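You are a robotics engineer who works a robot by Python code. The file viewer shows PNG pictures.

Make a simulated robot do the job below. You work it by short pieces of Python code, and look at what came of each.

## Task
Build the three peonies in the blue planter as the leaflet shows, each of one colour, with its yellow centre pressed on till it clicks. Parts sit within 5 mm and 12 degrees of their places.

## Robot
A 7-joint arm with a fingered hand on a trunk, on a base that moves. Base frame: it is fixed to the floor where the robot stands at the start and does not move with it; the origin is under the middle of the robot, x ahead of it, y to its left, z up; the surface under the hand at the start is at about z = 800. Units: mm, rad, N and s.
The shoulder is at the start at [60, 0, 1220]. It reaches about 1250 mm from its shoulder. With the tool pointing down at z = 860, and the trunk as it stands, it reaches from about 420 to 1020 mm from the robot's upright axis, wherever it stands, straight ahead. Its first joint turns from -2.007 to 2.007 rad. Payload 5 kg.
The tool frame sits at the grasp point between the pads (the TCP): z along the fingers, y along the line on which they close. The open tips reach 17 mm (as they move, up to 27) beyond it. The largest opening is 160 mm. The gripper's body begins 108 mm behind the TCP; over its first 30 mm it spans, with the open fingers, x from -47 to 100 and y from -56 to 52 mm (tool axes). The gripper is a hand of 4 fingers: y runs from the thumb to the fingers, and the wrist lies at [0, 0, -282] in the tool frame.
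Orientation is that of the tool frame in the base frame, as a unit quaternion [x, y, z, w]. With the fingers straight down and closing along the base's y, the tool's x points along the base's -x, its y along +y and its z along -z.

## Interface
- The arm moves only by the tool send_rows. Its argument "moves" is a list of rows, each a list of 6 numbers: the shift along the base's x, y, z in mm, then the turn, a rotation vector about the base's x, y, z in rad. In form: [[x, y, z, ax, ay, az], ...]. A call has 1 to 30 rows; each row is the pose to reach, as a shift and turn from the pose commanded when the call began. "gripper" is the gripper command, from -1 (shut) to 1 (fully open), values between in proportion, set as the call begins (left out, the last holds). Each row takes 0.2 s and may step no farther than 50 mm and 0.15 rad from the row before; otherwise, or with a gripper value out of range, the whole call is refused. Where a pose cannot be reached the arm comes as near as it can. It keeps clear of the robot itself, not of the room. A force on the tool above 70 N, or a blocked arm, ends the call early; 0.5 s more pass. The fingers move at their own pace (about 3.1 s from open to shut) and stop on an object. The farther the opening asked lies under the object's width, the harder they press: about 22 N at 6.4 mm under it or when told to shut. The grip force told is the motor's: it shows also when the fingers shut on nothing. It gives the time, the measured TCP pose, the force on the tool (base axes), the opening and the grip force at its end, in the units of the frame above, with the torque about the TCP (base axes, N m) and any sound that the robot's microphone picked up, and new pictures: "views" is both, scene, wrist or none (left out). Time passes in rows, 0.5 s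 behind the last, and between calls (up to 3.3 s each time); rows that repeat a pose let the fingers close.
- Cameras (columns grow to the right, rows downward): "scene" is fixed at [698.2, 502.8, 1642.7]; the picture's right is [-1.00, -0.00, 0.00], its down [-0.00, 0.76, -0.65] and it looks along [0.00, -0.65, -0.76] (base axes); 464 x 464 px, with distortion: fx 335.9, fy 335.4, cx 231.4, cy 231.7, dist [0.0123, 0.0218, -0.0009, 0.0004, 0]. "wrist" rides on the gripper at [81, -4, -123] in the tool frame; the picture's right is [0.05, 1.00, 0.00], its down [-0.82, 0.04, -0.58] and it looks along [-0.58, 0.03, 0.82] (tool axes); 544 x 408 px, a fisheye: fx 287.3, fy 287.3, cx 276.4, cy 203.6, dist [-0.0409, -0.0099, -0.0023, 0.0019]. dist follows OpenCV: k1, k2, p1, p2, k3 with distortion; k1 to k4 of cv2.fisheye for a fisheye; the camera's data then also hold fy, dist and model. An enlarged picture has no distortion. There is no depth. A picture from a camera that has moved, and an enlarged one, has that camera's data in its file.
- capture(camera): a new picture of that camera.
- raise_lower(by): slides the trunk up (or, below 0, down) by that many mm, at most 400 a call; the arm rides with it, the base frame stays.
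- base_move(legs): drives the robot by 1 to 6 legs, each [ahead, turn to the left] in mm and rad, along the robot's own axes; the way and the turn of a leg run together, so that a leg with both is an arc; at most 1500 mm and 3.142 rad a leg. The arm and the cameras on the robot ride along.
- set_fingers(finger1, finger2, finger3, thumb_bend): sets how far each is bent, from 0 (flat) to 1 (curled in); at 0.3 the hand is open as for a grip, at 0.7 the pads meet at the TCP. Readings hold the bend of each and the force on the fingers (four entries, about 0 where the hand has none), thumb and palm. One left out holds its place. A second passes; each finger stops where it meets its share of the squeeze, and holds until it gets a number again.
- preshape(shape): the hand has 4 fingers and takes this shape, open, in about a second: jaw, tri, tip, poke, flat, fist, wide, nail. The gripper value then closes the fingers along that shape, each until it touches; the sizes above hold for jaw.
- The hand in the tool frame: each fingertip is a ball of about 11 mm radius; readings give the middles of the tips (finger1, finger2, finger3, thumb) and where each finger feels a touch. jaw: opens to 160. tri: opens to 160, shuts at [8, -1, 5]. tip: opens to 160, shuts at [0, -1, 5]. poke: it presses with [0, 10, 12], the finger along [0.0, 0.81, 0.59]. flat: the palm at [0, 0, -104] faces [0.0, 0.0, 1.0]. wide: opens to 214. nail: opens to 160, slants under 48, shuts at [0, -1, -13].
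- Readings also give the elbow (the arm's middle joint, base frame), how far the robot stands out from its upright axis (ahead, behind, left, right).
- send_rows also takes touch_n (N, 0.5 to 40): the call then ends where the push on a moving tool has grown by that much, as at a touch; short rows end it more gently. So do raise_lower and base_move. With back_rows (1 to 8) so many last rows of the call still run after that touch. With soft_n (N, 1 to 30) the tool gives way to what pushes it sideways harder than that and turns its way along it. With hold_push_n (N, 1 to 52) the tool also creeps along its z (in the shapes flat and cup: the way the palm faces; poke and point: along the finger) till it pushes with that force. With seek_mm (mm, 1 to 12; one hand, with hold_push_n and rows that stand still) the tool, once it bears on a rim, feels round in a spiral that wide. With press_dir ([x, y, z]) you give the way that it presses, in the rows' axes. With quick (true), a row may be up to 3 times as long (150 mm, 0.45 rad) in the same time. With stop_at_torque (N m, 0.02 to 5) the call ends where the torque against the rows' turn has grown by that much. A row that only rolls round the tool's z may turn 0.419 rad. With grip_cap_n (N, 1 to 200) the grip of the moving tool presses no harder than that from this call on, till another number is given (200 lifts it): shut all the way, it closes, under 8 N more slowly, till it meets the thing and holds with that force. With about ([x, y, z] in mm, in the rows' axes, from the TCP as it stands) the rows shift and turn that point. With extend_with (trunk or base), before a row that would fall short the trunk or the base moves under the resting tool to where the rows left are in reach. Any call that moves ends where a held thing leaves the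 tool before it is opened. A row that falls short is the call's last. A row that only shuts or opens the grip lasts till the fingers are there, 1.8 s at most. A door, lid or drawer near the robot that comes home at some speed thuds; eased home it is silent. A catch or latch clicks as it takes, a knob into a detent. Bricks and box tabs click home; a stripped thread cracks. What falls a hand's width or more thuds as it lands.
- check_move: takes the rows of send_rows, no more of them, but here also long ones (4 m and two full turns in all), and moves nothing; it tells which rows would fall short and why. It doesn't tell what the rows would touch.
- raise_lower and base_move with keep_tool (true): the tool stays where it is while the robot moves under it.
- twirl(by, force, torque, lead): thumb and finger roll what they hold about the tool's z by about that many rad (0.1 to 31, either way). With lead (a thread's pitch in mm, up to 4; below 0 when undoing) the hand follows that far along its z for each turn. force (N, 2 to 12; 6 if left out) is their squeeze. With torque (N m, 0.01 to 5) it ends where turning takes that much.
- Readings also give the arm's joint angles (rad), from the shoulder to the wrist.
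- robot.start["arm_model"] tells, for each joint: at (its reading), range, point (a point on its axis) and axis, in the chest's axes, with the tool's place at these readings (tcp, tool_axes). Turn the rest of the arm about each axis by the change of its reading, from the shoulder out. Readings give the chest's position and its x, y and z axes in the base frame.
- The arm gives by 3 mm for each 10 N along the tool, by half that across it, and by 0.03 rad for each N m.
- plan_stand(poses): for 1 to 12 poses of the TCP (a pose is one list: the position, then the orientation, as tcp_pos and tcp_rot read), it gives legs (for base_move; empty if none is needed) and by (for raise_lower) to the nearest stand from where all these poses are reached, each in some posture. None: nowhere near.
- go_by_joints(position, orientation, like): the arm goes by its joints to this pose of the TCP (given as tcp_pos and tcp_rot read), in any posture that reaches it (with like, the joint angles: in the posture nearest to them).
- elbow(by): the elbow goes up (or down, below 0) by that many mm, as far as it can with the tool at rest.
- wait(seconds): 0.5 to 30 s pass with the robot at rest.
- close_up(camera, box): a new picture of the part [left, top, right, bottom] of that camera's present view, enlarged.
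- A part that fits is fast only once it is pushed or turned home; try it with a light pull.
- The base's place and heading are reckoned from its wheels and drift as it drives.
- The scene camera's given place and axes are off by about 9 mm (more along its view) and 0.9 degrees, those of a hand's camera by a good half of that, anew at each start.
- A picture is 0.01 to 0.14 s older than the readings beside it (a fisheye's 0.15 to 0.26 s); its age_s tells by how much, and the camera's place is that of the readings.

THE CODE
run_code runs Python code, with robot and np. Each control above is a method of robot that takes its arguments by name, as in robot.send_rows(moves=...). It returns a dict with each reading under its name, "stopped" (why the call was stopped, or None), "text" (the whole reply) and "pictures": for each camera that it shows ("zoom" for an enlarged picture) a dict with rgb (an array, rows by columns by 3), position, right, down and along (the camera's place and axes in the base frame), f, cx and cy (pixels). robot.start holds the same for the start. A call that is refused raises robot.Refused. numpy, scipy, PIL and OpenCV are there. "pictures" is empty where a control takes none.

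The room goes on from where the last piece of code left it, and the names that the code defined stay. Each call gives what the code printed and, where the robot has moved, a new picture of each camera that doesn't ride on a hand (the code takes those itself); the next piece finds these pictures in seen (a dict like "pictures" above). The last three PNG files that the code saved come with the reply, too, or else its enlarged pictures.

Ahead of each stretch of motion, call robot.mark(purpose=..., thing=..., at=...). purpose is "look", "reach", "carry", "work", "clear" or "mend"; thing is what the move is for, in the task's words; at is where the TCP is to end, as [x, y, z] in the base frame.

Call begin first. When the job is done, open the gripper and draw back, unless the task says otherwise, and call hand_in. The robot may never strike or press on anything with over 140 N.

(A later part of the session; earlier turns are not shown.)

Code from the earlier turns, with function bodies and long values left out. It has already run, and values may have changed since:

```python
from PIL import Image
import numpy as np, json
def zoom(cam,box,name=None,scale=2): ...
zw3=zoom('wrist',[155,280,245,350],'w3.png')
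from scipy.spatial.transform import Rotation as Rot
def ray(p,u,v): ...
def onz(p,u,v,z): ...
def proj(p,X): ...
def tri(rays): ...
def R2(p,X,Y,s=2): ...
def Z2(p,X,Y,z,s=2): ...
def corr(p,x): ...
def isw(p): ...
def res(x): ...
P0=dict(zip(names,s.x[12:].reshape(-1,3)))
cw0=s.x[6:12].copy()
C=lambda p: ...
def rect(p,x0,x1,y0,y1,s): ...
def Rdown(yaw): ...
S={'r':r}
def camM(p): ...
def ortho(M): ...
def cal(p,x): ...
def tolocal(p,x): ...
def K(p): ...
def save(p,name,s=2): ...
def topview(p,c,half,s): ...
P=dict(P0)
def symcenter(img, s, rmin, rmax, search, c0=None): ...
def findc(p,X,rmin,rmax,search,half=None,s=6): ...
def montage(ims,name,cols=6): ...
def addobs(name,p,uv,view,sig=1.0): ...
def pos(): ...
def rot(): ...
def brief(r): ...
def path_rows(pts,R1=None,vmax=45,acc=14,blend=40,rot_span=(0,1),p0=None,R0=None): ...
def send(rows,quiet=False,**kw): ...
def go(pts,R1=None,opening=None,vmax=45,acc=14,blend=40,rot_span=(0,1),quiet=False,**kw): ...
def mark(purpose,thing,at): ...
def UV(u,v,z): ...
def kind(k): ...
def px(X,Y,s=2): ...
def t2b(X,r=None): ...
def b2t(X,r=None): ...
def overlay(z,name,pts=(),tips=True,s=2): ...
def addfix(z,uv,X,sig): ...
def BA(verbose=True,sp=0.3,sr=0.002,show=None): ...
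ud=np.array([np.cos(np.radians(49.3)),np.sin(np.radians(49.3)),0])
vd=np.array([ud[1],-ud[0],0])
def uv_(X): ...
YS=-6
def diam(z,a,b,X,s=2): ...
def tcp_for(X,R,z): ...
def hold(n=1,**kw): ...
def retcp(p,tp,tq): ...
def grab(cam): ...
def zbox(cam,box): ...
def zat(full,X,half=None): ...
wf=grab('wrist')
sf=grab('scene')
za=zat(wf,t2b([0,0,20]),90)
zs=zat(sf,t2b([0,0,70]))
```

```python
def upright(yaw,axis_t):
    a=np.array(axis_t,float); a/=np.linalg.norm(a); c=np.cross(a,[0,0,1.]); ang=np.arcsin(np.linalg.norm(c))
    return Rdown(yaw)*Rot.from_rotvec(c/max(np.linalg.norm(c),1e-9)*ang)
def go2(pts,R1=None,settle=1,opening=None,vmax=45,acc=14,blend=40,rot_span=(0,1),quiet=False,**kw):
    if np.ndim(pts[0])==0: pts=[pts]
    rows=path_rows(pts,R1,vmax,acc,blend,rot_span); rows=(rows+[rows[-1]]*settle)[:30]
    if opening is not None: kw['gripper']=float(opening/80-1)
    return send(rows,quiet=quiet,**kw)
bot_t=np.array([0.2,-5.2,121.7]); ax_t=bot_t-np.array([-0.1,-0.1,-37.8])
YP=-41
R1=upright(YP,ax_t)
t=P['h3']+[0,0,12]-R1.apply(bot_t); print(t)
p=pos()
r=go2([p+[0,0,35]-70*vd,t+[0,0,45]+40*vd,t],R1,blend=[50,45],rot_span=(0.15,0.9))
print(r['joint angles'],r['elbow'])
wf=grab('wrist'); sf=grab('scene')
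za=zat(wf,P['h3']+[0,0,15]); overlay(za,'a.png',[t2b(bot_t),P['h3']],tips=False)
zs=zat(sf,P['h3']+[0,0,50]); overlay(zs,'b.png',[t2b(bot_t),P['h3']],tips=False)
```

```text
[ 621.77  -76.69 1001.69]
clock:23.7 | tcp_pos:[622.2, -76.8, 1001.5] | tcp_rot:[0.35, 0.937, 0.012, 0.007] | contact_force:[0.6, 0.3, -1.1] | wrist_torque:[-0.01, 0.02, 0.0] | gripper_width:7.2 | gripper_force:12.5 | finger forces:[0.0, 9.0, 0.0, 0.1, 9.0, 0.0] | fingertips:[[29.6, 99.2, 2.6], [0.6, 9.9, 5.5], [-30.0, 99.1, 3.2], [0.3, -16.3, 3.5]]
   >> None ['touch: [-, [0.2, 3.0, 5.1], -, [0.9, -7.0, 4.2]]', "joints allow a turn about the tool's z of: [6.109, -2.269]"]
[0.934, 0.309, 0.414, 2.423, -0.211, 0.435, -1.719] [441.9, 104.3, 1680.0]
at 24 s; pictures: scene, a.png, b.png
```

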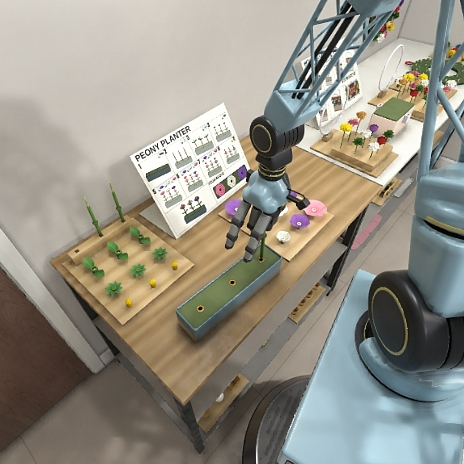

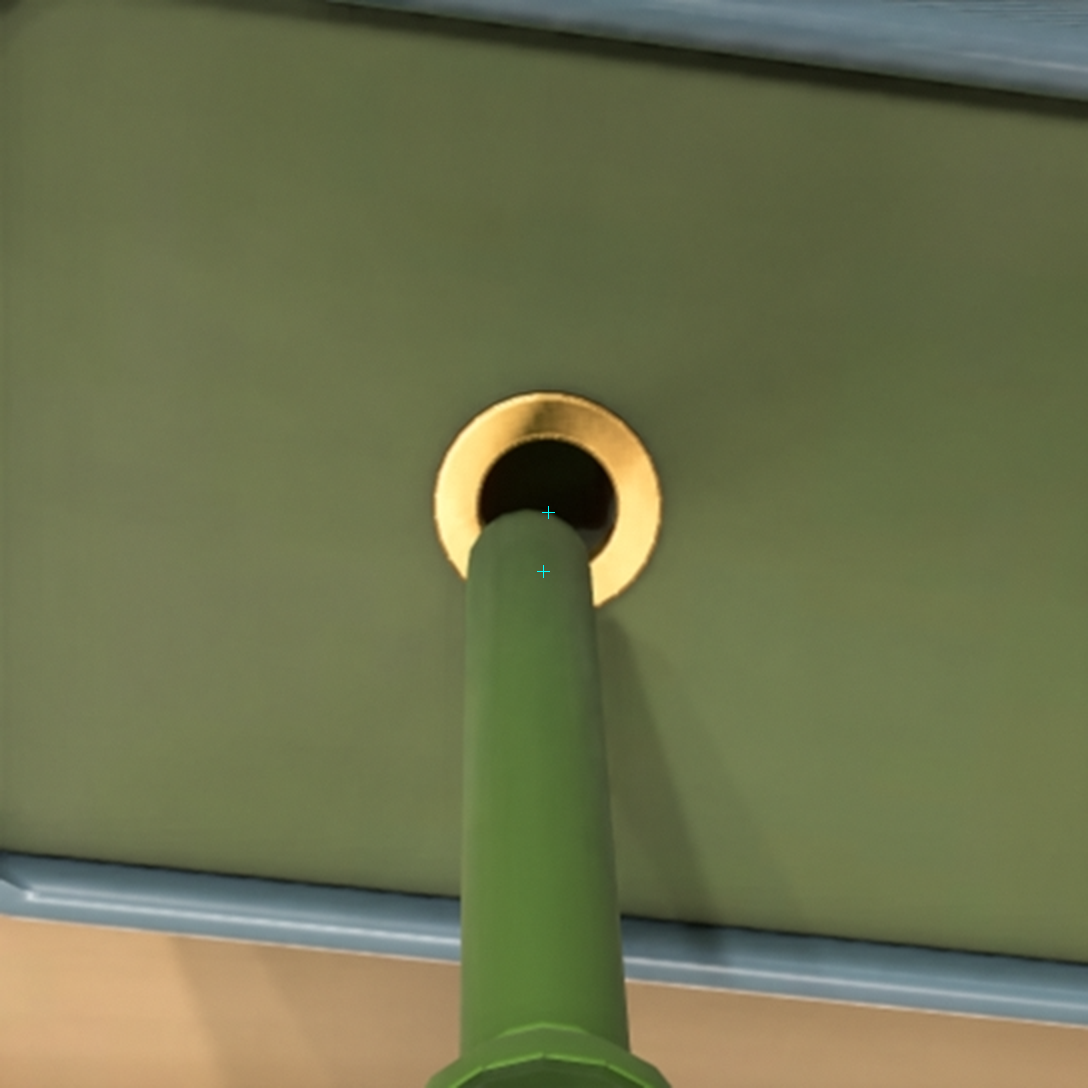

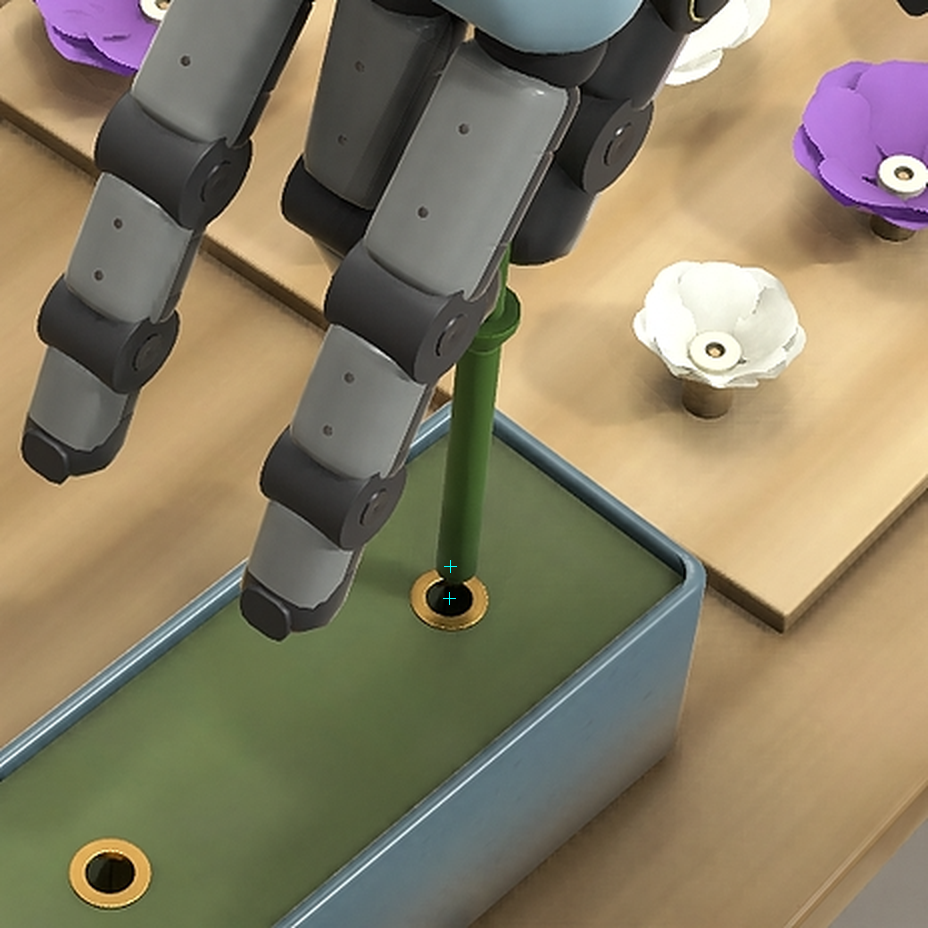

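```python
addobs('h3',za,px(548,507),'v5',1.5)
B,e=tri([R2(K(za),529,570),R2(K(zs),456,567)]); print(B,e,b2t(B))
Hh=Z2(K(za),548,507,P['h3'][2]); Bw=Z2(K(za),529,570,pos()[2]-121.8); print(Hh,Bw,Hh-Bw,P['h3']-B)
d=0.5*((Hh-Bw)+(P['h3']-B)); d[2]=0; print(d)
rows=[[d[0],d[1],-2,0,0,0]]+[[d[0],d[1],-zz,0,0,0] for zz in np.arange(6,76,4.5)]
r=send(rows,touch_n=4)
wf=grab('wrist'); sf=grab('scene')
za=zat(wf,t2b([0,0,40]),90); save(za,'a.png')
zs=zat(sf,P['h3']+[0,0,50]); save(zs,'b.png')
```

```text
[620.2  -79.1  879.03] [0.5317113933564737, 0.53171139335661] [  0.59  -6.4  122.34]
[620.64 -77.41 867.88] [620.47 -79.27 879.7 ] [  0.17   1.86 -11.82] [  0.74   1.4  -11.15]
[0.45 1.63 0.  ]
clock:27.3 | tcp_pos:[621.7, -74.2, 944.6] | tcp_rot:[0.35, 0.937, 0.012, 0.007] | contact_force:[0.4, -1.7, 0.6] | wrist_torque:[-0.04, -0.01, -0.01] | gripper_width:7.2 | gripper_force:12.2 | finger forces:[0.1, 9.4, 0.0, 0.0, 9.8, 0.0] | fingertips:[[29.6, 99.2, 2.6], [-0.4, 10.3, 5.8], [-30.0, 99.1, 3.2], [0.3, -16.3, 3.5]]
   >> stopped in row 15: the force on the tool changed by as much as was asked; the commanded pose now lies on the row's line, as far along as the tool got ['touch: [-, [0.4, 1.9, 5.1], -, [0.6, -7.0, 3.7]]', "joints allow a turn about the tool's z of: [6.109, -2.269]", "stopped in row 15: the force on the tool changed by as much as was asked; the commanded pose now lies on the row's line, as far along as the tool got"]
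at 27 s; pictures: scene, a.png, b.png
```

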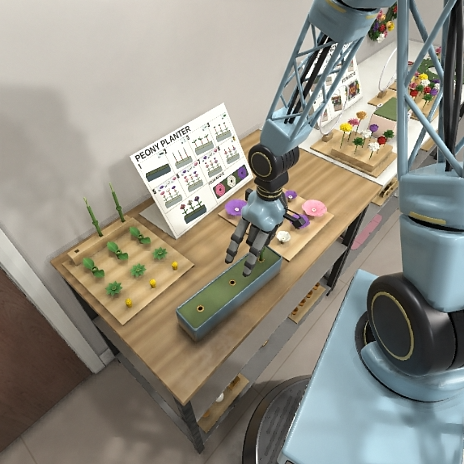

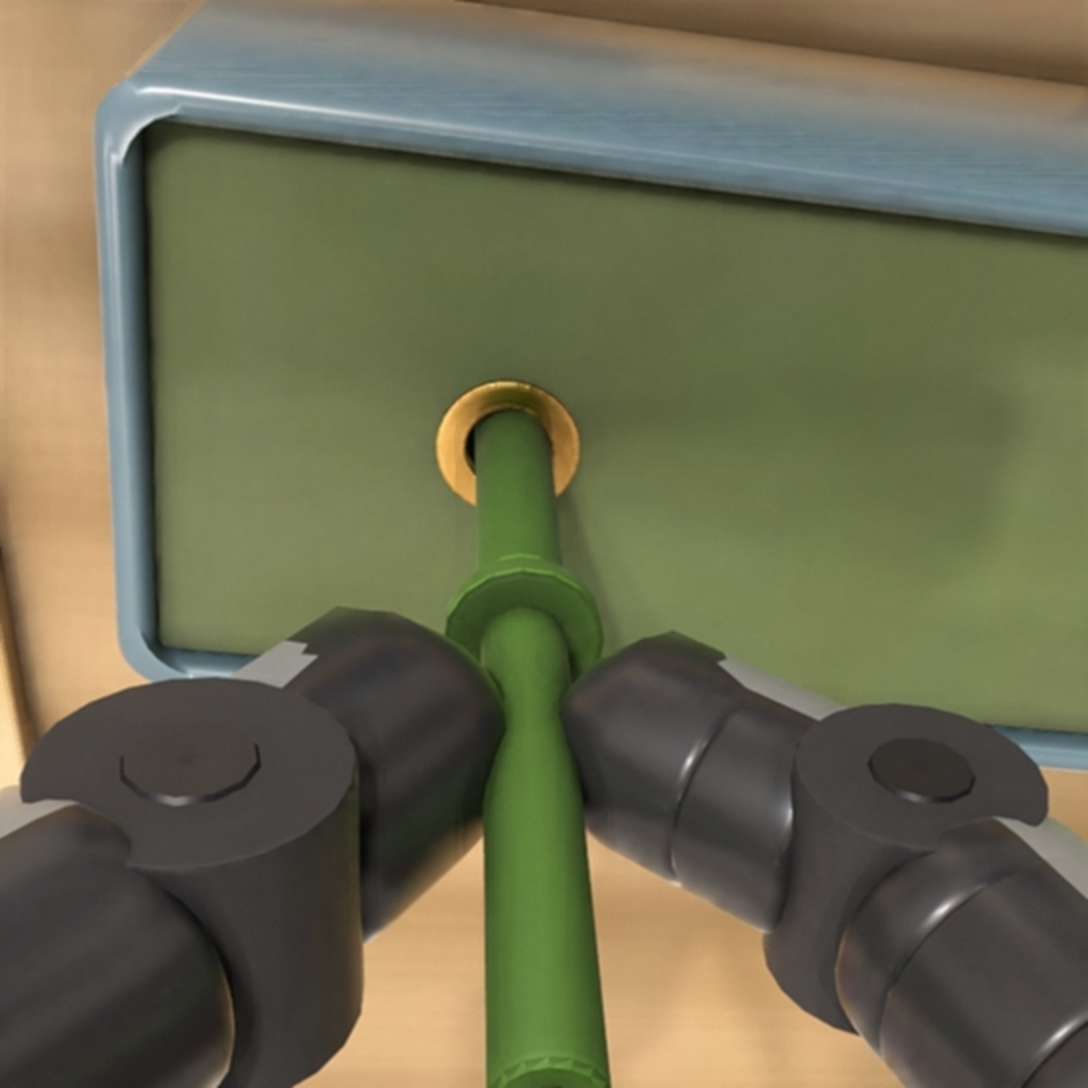

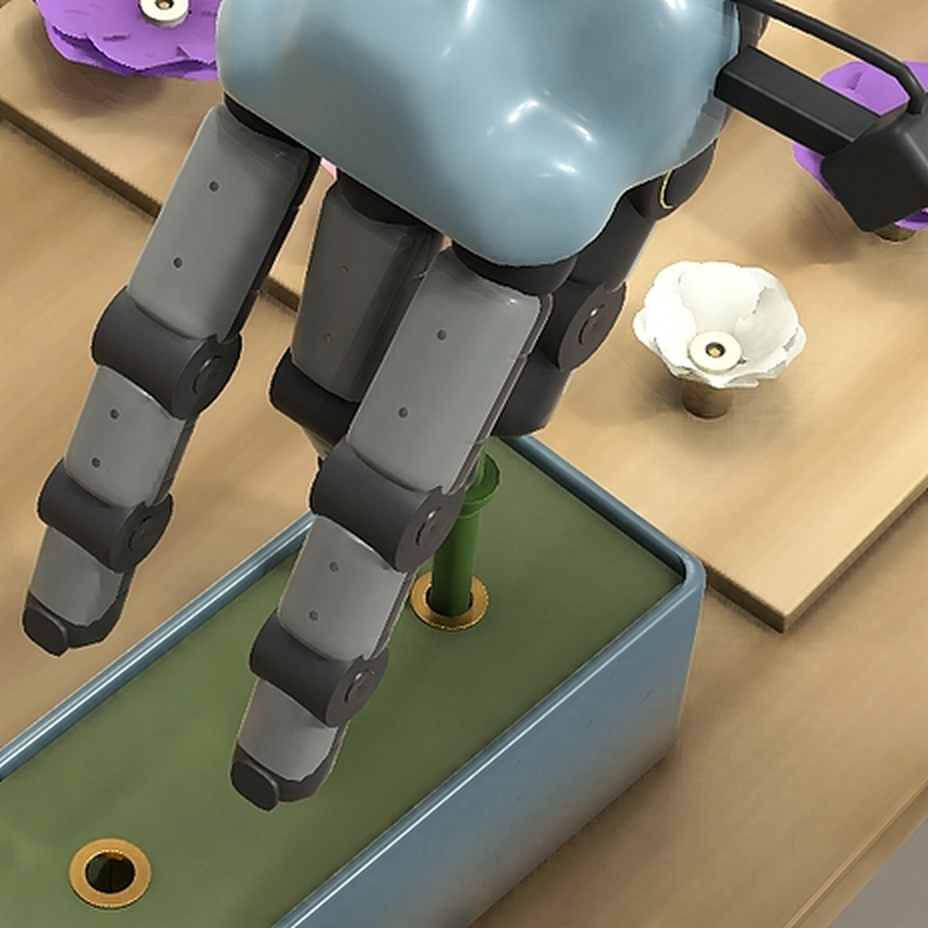

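```python
mark('work','press the first stem home',pos())
r=send([[0]*6]*5,hold_push_n=10)
BL,BR,TL=P0['lfBL'],P0['lfBR'],P0['lfTL']
Image.fromarray(rect(corr(zw3,cw0),205,315,165,265,10)).save('a.png')
```

```text
clock:28.4 | tcp_pos:[624.0, -74.5, 942.4] | tcp_rot:[0.35, 0.937, 0.011, 0.007] | contact_force:[-0.2, -0.8, 9.7] | wrist_torque:[-0.01, 0.05, 0.0] | gripper_width:7.4 | gripper_force:11.9 | finger forces:[0.0, 11.4, 0.0, 0.0, 12.5, 0.0] | fingertips:[[29.6, 99.2, 2.6], [-0.3, 9.7, 4.5], [-30.6, 95.8, 3.9], [0.3, -16.3, 3.5]]
   >> None ['mean force: [-0.12, -0.93, 7.28]', 'touch: [-, [0.7, 2.1, 4.9], -, [1.9, -5.8, 2.8]]', "joints allow a turn about the tool's z of: [6.109, -2.269]"]
at 28 s; pictures: scene, a.png
```

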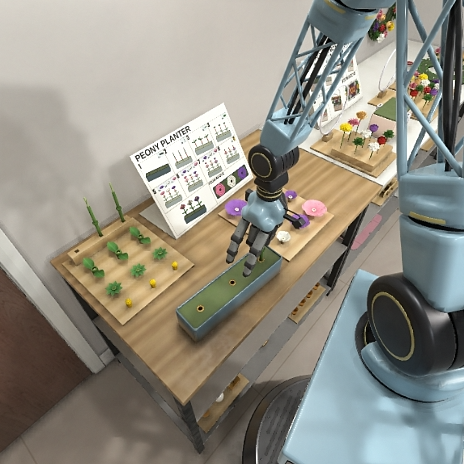

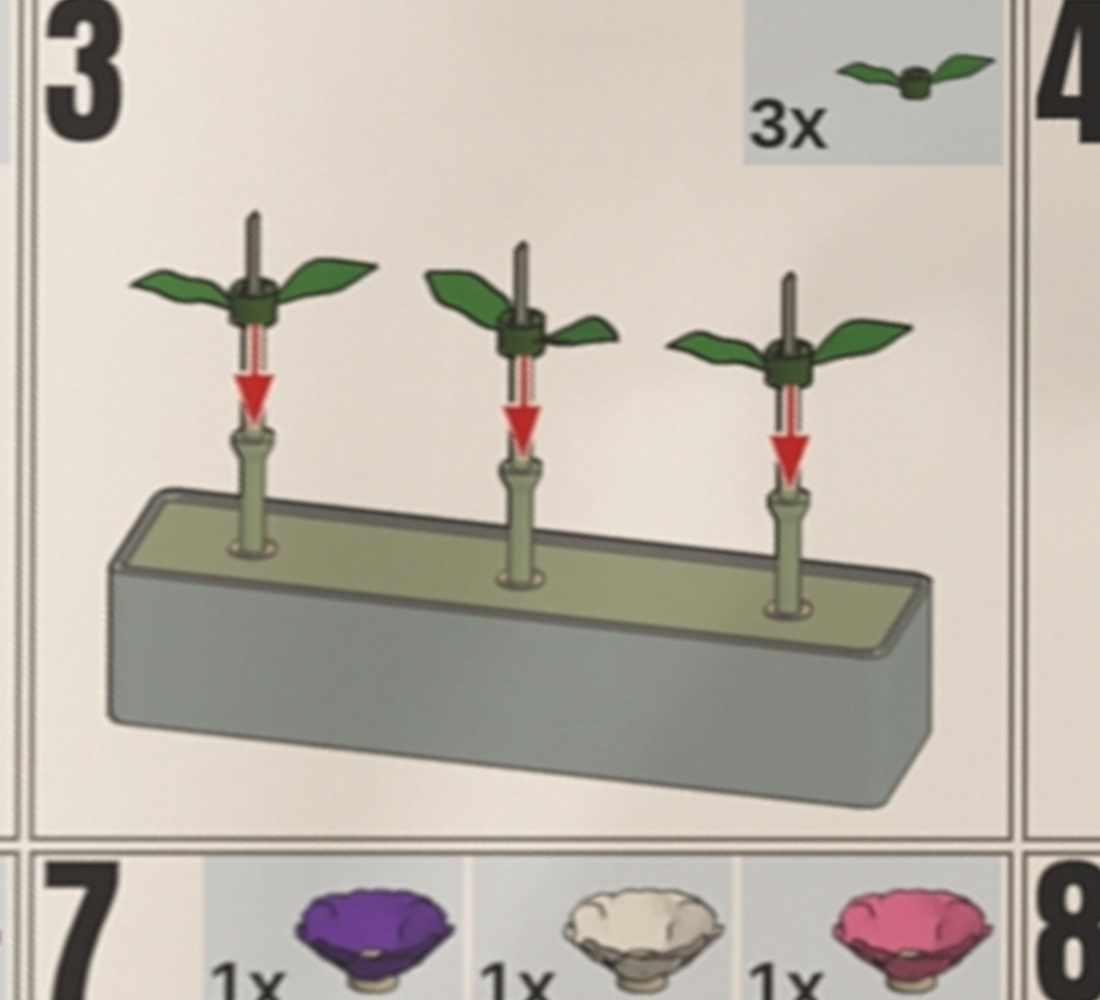

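```python
mark('clear','first stem',pos()+[0,0,115])
up=[[0,0,2,0,0,0]]*3+[[0,0,zz,0,0,0] for zz in (8,22,45,72,96,110,115,115)]
r=send(up,gripper=36/80-1)
wf=grab('wrist'); sf=grab('scene')
st=[P['h3']+[0,0,zz] for zz in (0,49,114.5,152.3)]
za=zat(wf,st[2],70); overlay(za,'a.png',st,tips=False)
zs=zat(sf,st[1]+[0,0,20]); overlay(zs,'b.png',st,tips=False)
```

```text
clock:31.0 | tcp_pos:[623.2, -73.9, 1056.0] | tcp_rot:[0.35, 0.937, 0.011, 0.008] | contact_force:[-0.4, -0.7, -0.6] | wrist_torque:[0.01, 0.0, 0.01] | gripper_width:35.8 | gripper_force:0.0 | finger forces:[0.1, 0.0, 0.2, 0.0, 0.0, 0.0] | fingertips:[[29.8, 123.5, -12.4], [0.1, 28.3, 6.9], [-29.9, 122.1, -11.6], [0.3, -30.5, 3.4]]
   >> None ["joints allow a turn about the tool's z of: [6.109, -2.269]"]
at 31 s; pictures: scene, a.png, b.png
```

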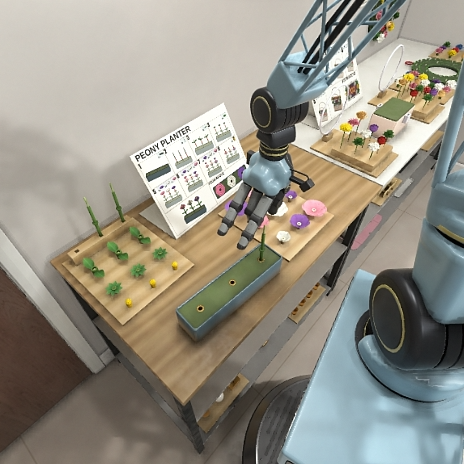

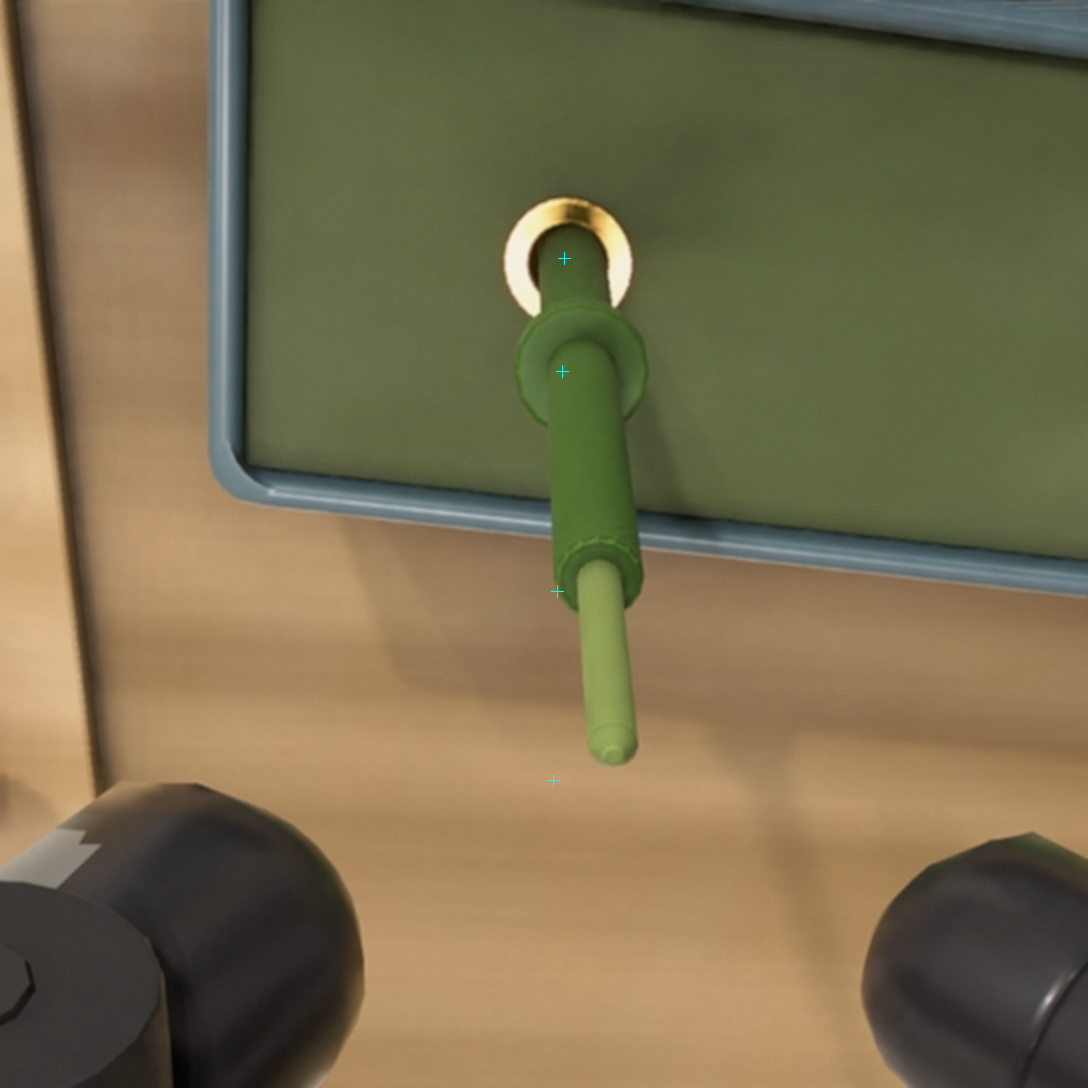

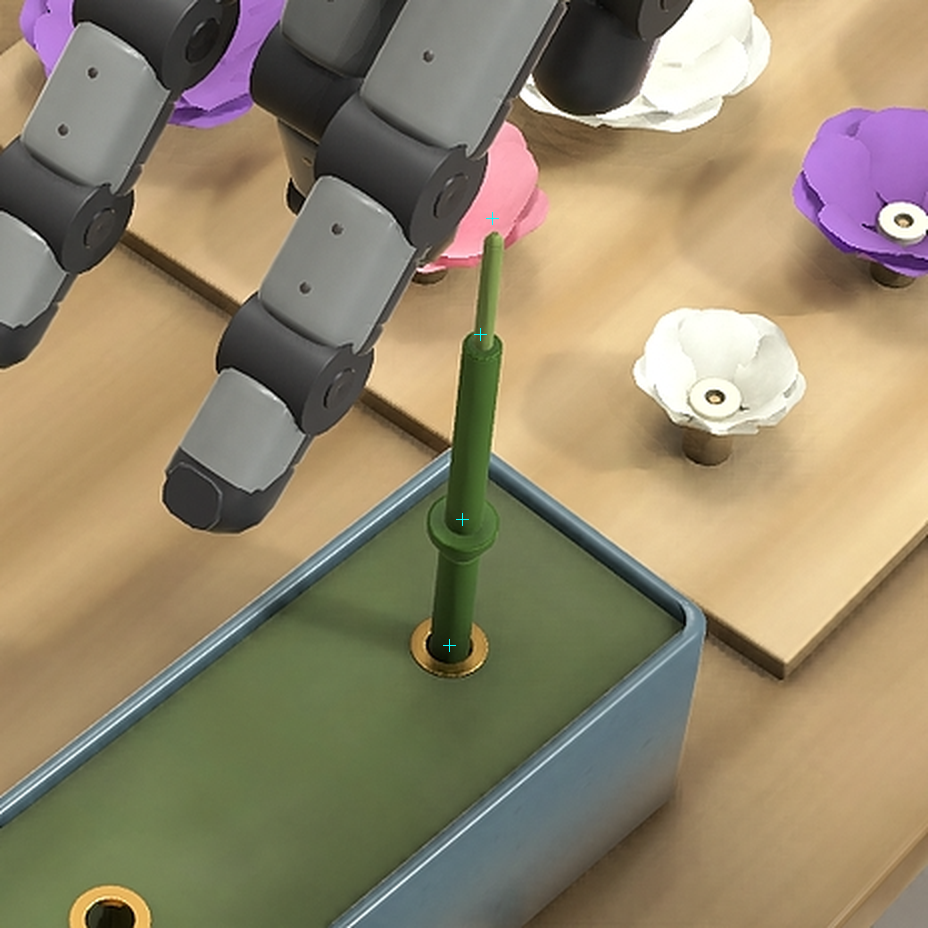

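```python
for nm,a,b in [('tip',(613,755),(494,236)),('sh',(598,573),(484,346)),('col',(582,367),(464,522)),('h',(568,260),(450,647))]:
    X,e=tri([R2(K(za),*a),R2(K(zs),*b)]); print(nm,X,X-P['h3'],np.round(e,2)); P['S3'+nm]=X
```

```text
tip [ 621.18  -71.38 1021.62] [  0.25   6.31 153.73] [0.41 0.41]
sh [620.77 -72.37 984.72] [ -0.16   5.33 116.84] [0.37 0.37]
col [620.96 -74.52 919.93] [ 0.03  3.17 52.05] [0.36 0.36]
h [621.01 -77.18 868.15] [0.07 0.52 0.26] [0.44 0.44]
at 31 s; pictures: none, as the robot has not moved
```

```python
def pick_stem(i,zt,yaw):
    R=Rdown(yaw); X=0.5*(P[f'col{i}']+P[f'sh{i}']); g=tcp_for(X,R,zt)
    mark('reach','next stem',g)
    p=pos(); top=g.copy(); top[2]=1062
    r=go2([top-110*vd+[0,0,12]+25*ud,top,g],R,blend=[70,28],rot_span=(0.05,0.7),settle=0,vmax=42)
    print('stem in tool',b2t(X)); return g
g=pick_stem(2,935,YS)
wf=grab('wrist'); z=zat(wf,t2b([0,0,5]),80); overlay(z,'a.png',[P[k] for k in('pin2','sh2','col2','sq2')])
```

```text
clock:35.1 | tcp_pos:[1120.5, -178.7, 934.4] | tcp_rot:[0.053, 0.999, 0.002, -0.001] | contact_force:[0.1, 0.2, -0.4] | wrist_torque:[0.0, -0.01, 0.02] | gripper_width:35.8 | gripper_force:0.0 | finger forces:[0.1, 0.0, 0.0, 0.1, 0.1, 0.0] | fingertips:[[29.8, 123.5, -12.4], [-0.7, 29.3, 7.0], [-29.9, 122.1, -11.6], [0.3, -30.5, 3.4]]
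   >> None ["joints allow a turn about the tool's z of: [5.411, -1.396]"]
stem in tool [-1.67 -0.19 -5.41]
at 35 s; pictures: scene, a.png
```

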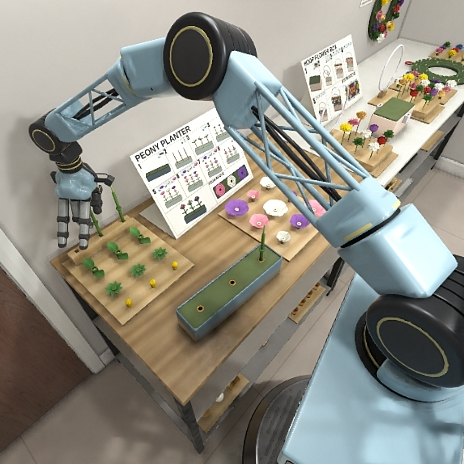

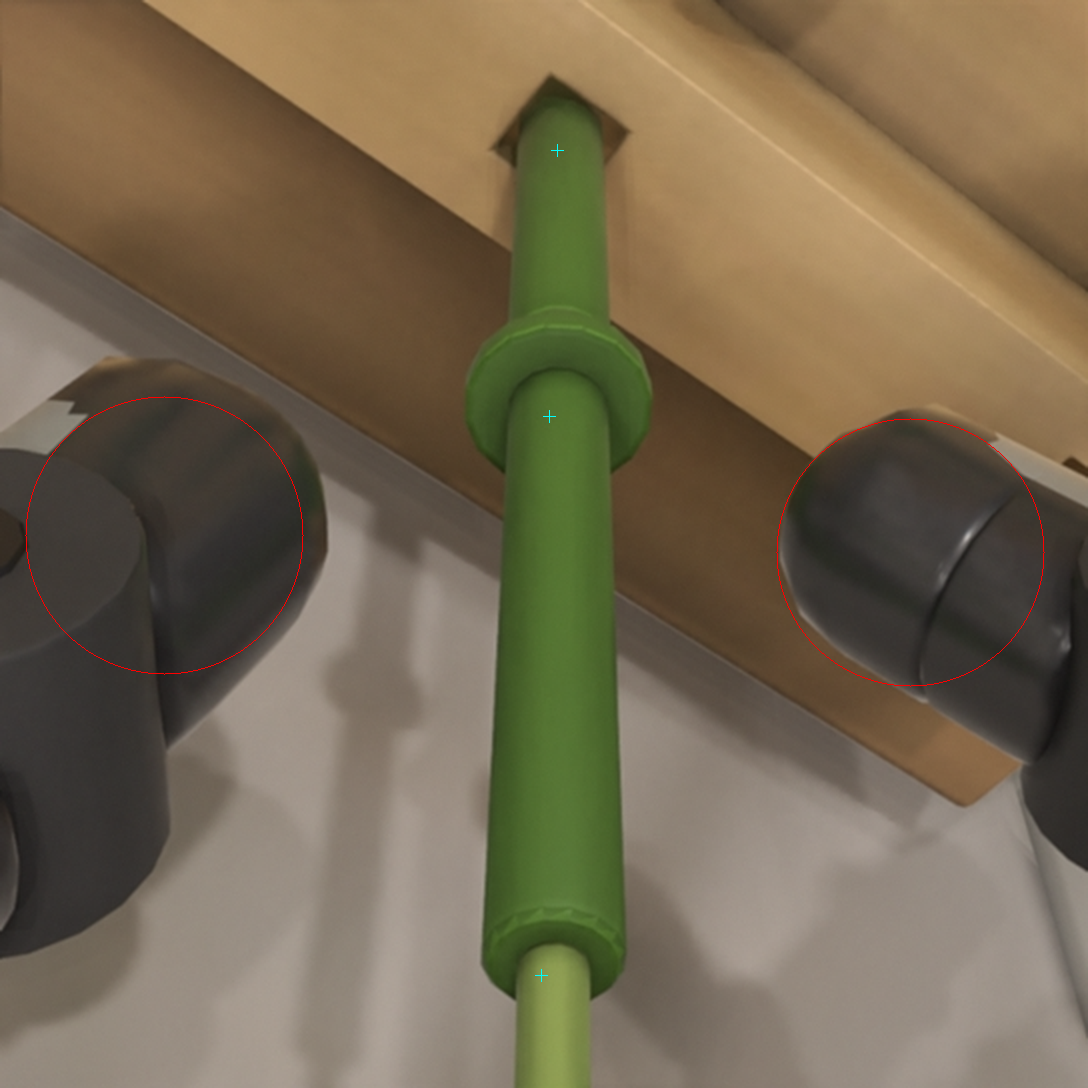

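```python
a=b2t(Z2(K(z),559,402,P['col2'][2])); b=b2t(Z2(K(z),553,960,P['sh2'][2])); print(a,b)
PCS=np.array([0.3,-1.5,0])
def close_on(off_t,cap,n=6):
    d=rot().apply([off_t[0],off_t[1],0]); d[2]=0
    return send([list(d)+[0,0,0]]*n,gripper=-1,grip_cap_n=cap)
r=close_on(0.65*a+0.35*b-PCS,12)
def carry_stem(h,bot_t,ax_t,extra=0):
    R1=upright(YP,ax_t); t=P[h]+[0,0,12]-R1.apply(bot_t); p=pos()
    mark('carry','stem to its hole in the planter',t-[0,0,57])
    r=go2([p+[0,0,100+extra],p+[0,0,108+extra]-80*vd,t+[0,0,35]+40*vd,t],R1,blend=[35,50,40],rot_span=(0.3,0.9),acc=11,settle=2)
    wf=grab('wrist'); sf=grab('scene')
    za=zat(wf,P[h]+[0,0,15]); overlay(za,'a.png',[t2b(bot_t),P[h]],tips=False)
    zs=zat(sf,P[h]+[0,0,50]); overlay(zs,'b.png',[t2b(bot_t),P[h]],tips=False)
    zc=zat(wf,t2b([0,0,20]),90); overlay(zc,'c.png',[t2b(bot_t)],tips=False)
    return za,zs,zc
assert S['r']['gripper_force']>5 and 4<S['r']['gripper_width']<10
za,zs,zc=carry_stem('h2',np.array([0.3,-5.5,121.7]),np.array([0.3,-5.3,160]))
```

```text
[-0.36  0.43 27.53] [ -0.16   0.63 -38.33]
clock:36.7 | tcp_pos:[1122.5, -177.1, 934.2] | tcp_rot:[0.053, 0.999, 0.004, -0.001] | contact_force:[-1.0, -0.5, -1.1] | wrist_torque:[-0.03, 0.03, -0.01] | gripper_width:4.6 | gripper_force:11.8 | finger forces:[0.0, 4.4, 0.0, 0.1, 4.3, 0.0] | fingertips:[[30.2, 120.8, -12.5], [-0.8, 11.8, 6.3], [-30.0, 121.7, -12.6], [0.0, -15.8, 4.3]]
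   >> None ['mean force: [0.35, -0.12, 0.12]', 'touch: [-, [0.6, 4.5, 6.4], -, [0.9, -5.0, 4.7]]', "joints allow a turn about the tool's z of: [5.411, -1.396]"]
clock:40.4 | tcp_pos:[703.5, 3.7, 1003.1] | tcp_rot:[0.35, 0.937, 0.013, 0.005] | contact_force:[-0.7, 0.2, 0.4] | wrist_torque:[0.0, 0.01, 0.04] | gripper_width:5.8 | gripper_force:12.0 | finger forces:[0.1, 10.0, 0.0, 0.1, 9.9, 0.0] | fingertips:[[29.6, 98.0, 3.9], [-0.1, 11.2, 5.5], [-30.0, 95.2, 4.2], [-0.1, -15.8, 4.6]]
   >> None ['mean force: [0.0, 0.25, -0.55]', 'touch: [-, [-0.9, 3.9, 5.2], -, [1.1, -4.6, 3.6]]', "joints allow a turn about the tool's z of: [5.76, -2.443]"]
at 40 s; pictures: scene, a.png, b.png, c.png
```

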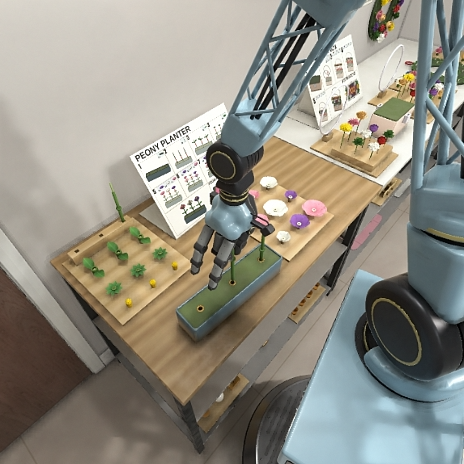

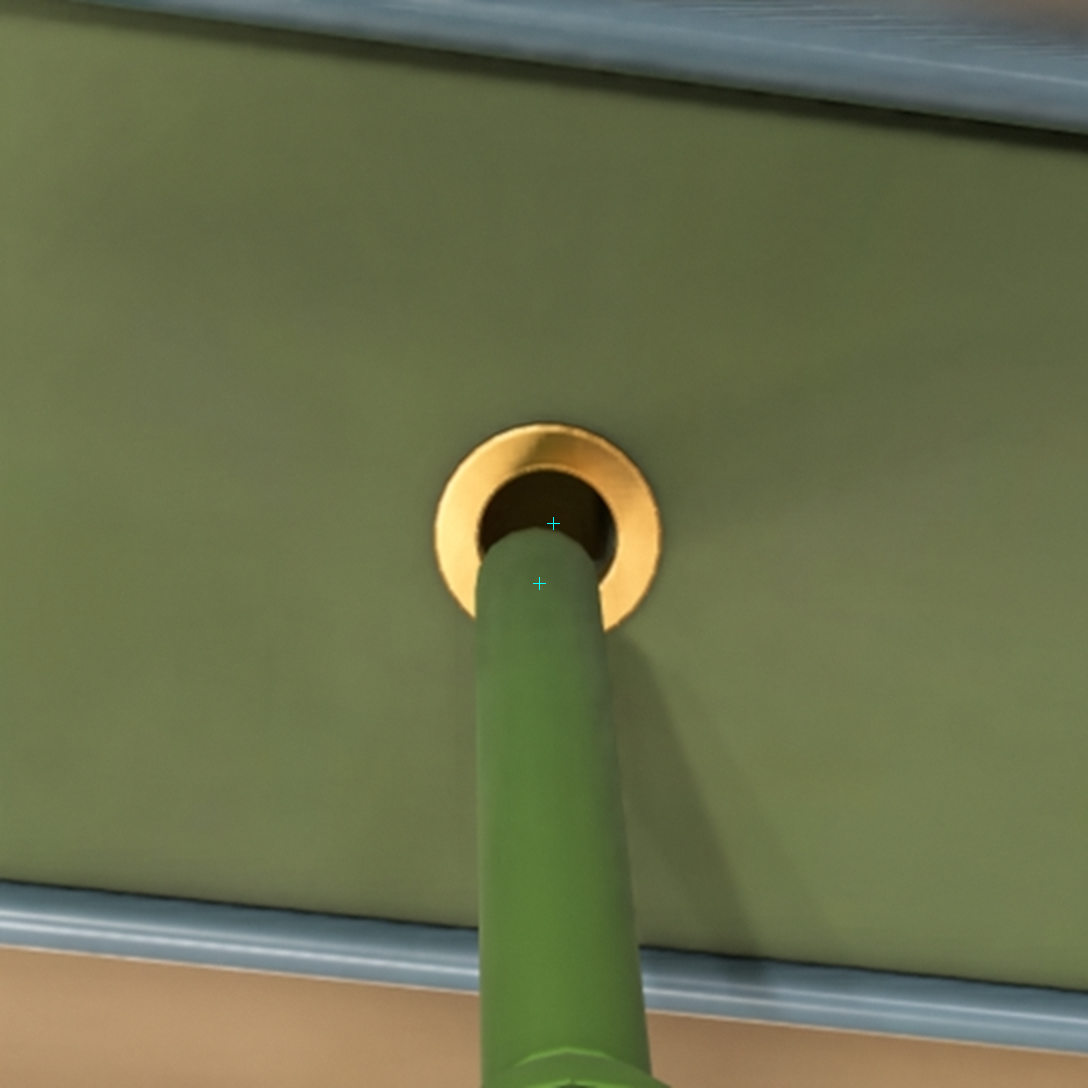

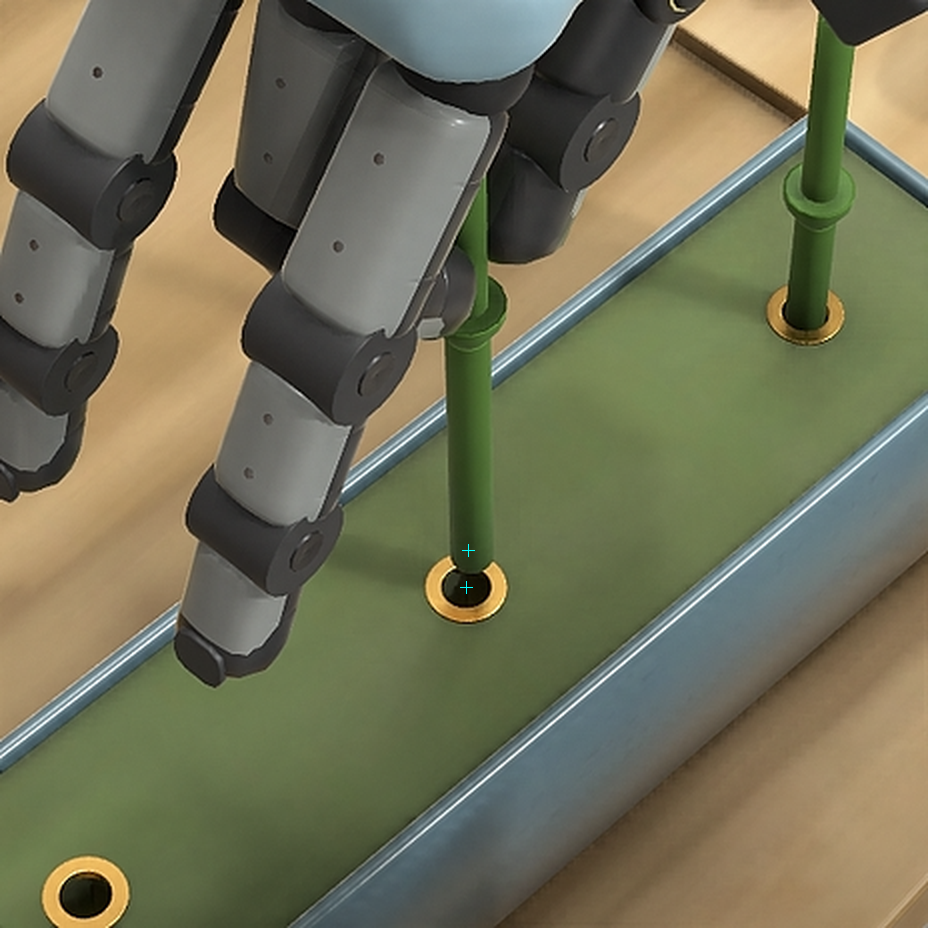

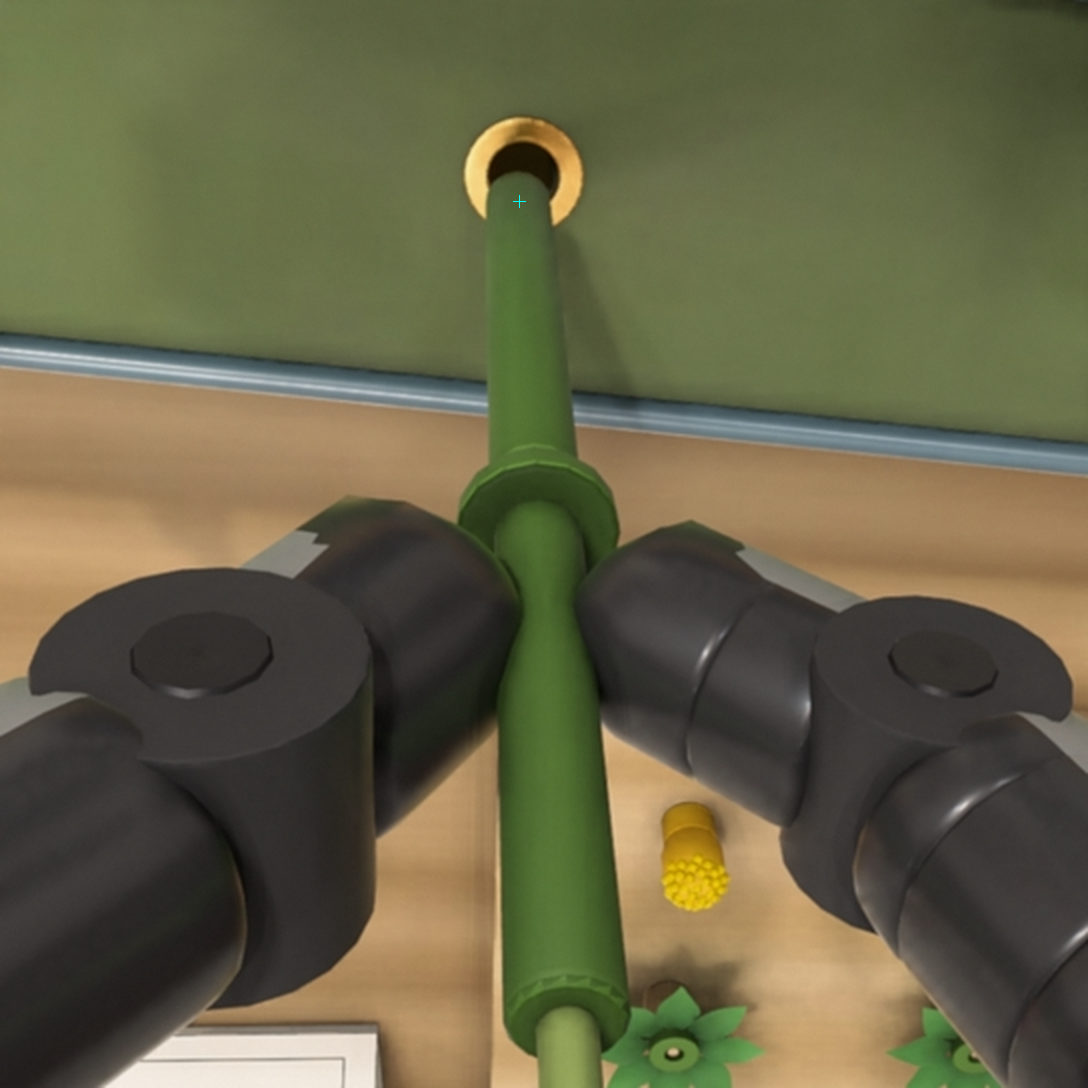

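```python
def stem_insert(h,hole_px,bot_px,bots_px,col_px,sh_px,dry=False):
    Hh=Z2(K(za),*hole_px,P[h][2]); zt=pos()[2]
    Bw=Z2(K(za),*bot_px,zt-121.7); Bs=Z2(K(zs),*bots_px,zt-121.7); Cw=Z2(K(zc),*col_px,zt-27.5); Sw=Z2(K(zc),*sh_px,zt+38)
    print('pose err',Hh-P[h],'wrist off',Hh-Bw,'scene off',P[h]-Bs)
    ax=(Sw-Bw)/np.linalg.norm(Sw-Bw); print('lean deg',np.degrees(ax[:2]),'col-bot',Cw-Bw)
    rv=np.cross(ax,[0,0,1.]); Rc=Rot.from_rotvec(rv)
    d=(Hh-Bw)*0.7+(P[h]-Bs)*0.3; d[2]=0
    v=Bw-pos(); d=d-(Rc.apply(v)-v); d[2]=0; print('shift',d,'turn',rv)
    if dry: return
    rows=[[d[0]*.6,d[1]*.6,-1.5,*(rv*.6)],[d[0],d[1],-4,*rv]]+[[d[0],d[1],-zz,*rv] for zz in np.arange(8,70,4.5)]
    return send(rows,touch_n=3.5)
r=stem_insert('h2',(548,539),(538,588),(472,555),(539,525),(568,1017))
wf=grab('wrist'); sf=grab('scene')
zc=zat(wf,t2b([0,0,20]),90); overlay(zc,'a.png',[P['h2']+[0,0,zz] for zz in (0,49.5,115)],tips=False)
```

```text
pose err [ 0.75 -1.19  0.  ] wrist off [  1.06   0.25 -13.51] scene off [  1.48  -0.26 -13.51]
lean deg [1.18 0.54] col-bot [ 1.52  1.3  94.2 ]
shift [-1.32 -1.05  0.  ] turn [ 0.01 -0.02  0.  ]
clock:44.1 | tcp_pos:[703.2, 2.6, 943.2] | tcp_rot:[0.35, 0.936, 0.021, 0.014] | contact_force:[0.0, -0.2, 1.3] | wrist_torque:[-0.01, 0.01, 0.01] | gripper_width:6.2 | gripper_force:12.4 | finger forces:[0.1, 11.4, 0.0, 0.1, 11.4, 0.0] | fingertips:[[29.6, 98.0, 3.9], [-0.2, 11.6, 5.4], [-30.0, 95.2, 4.2], [-0.4, -15.2, 2.6]]
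   >> stopped in row 16: the force on the tool changed by as much as was asked; the commanded pose now lies on the row's line, as far along as the tool got ['touch: [-, [-0.4, 3.6, 5.3], -, [0.8, -4.7, 4.1]]', "joints allow a turn about the tool's z of: [5.76, -2.443]", "stopped in row 16: the force on the tool changed by as much as was asked; the commanded pose now lies on the row's line, as far along as the tool got"]
at 44 s; pictures: scene, a.png
```

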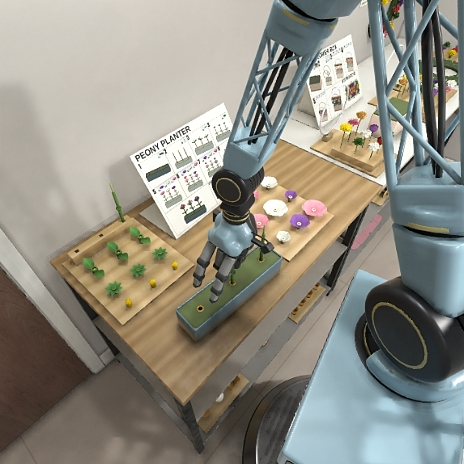

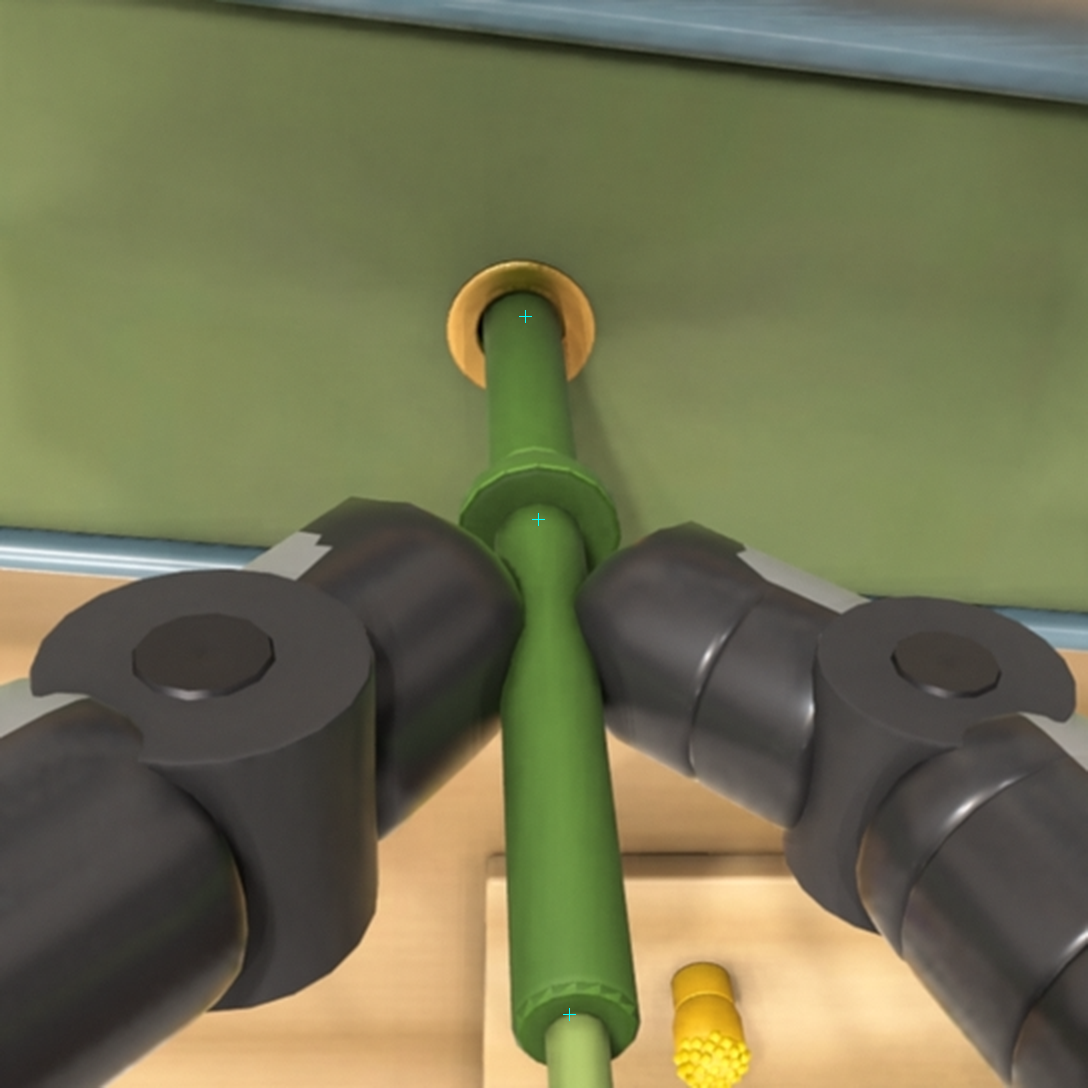

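```python
def release_stem(h,d=(0,0)):
    mark('clear','stem in the planter',pos()+[0,0,115])
    up=[[d[0],d[1],0,0,0,0]]*2+[[d[0],d[1],zz,0,0,0] for zz in (0,6,20,43,70,95,110,115,115)]
    r=send(up,gripper=36/80-1)
    wf=grab('wrist'); sf=grab('scene')
    st=[P[h]+[0,0,zz] for zz in (0,49.5,115,152.8)]
    za=zat(wf,st[2],70); overlay(za,'a.png',st,tips=False)
    zs=zat(sf,st[1]+[0,0,20]); overlay(zs,'b.png',st,tips=False)
    return za,zs
za,zs=release_stem('h2',-0.6*ud)
```

```text
clock:47.6 | tcp_pos:[702.7, 2.4, 1058.5] | tcp_rot:[0.35, 0.936, 0.021, 0.015] | contact_force:[0.3, -0.5, -0.5] | wrist_torque:[0.01, 0.0, -0.02] | gripper_width:38.2 | gripper_force:0.1 | finger forces:[0.1, 0.0, 0.0, 0.0, 0.0, 0.0] | fingertips:[[29.9, 124.4, -15.7], [-0.2, 27.9, 6.6], [-30.1, 123.8, -15.7], [0.3, -31.9, 3.9]]
   >> None ["joints allow a turn about the tool's z of: [4.887, -2.443]"]
at 48 s; pictures: scene, a.png, b.png
```

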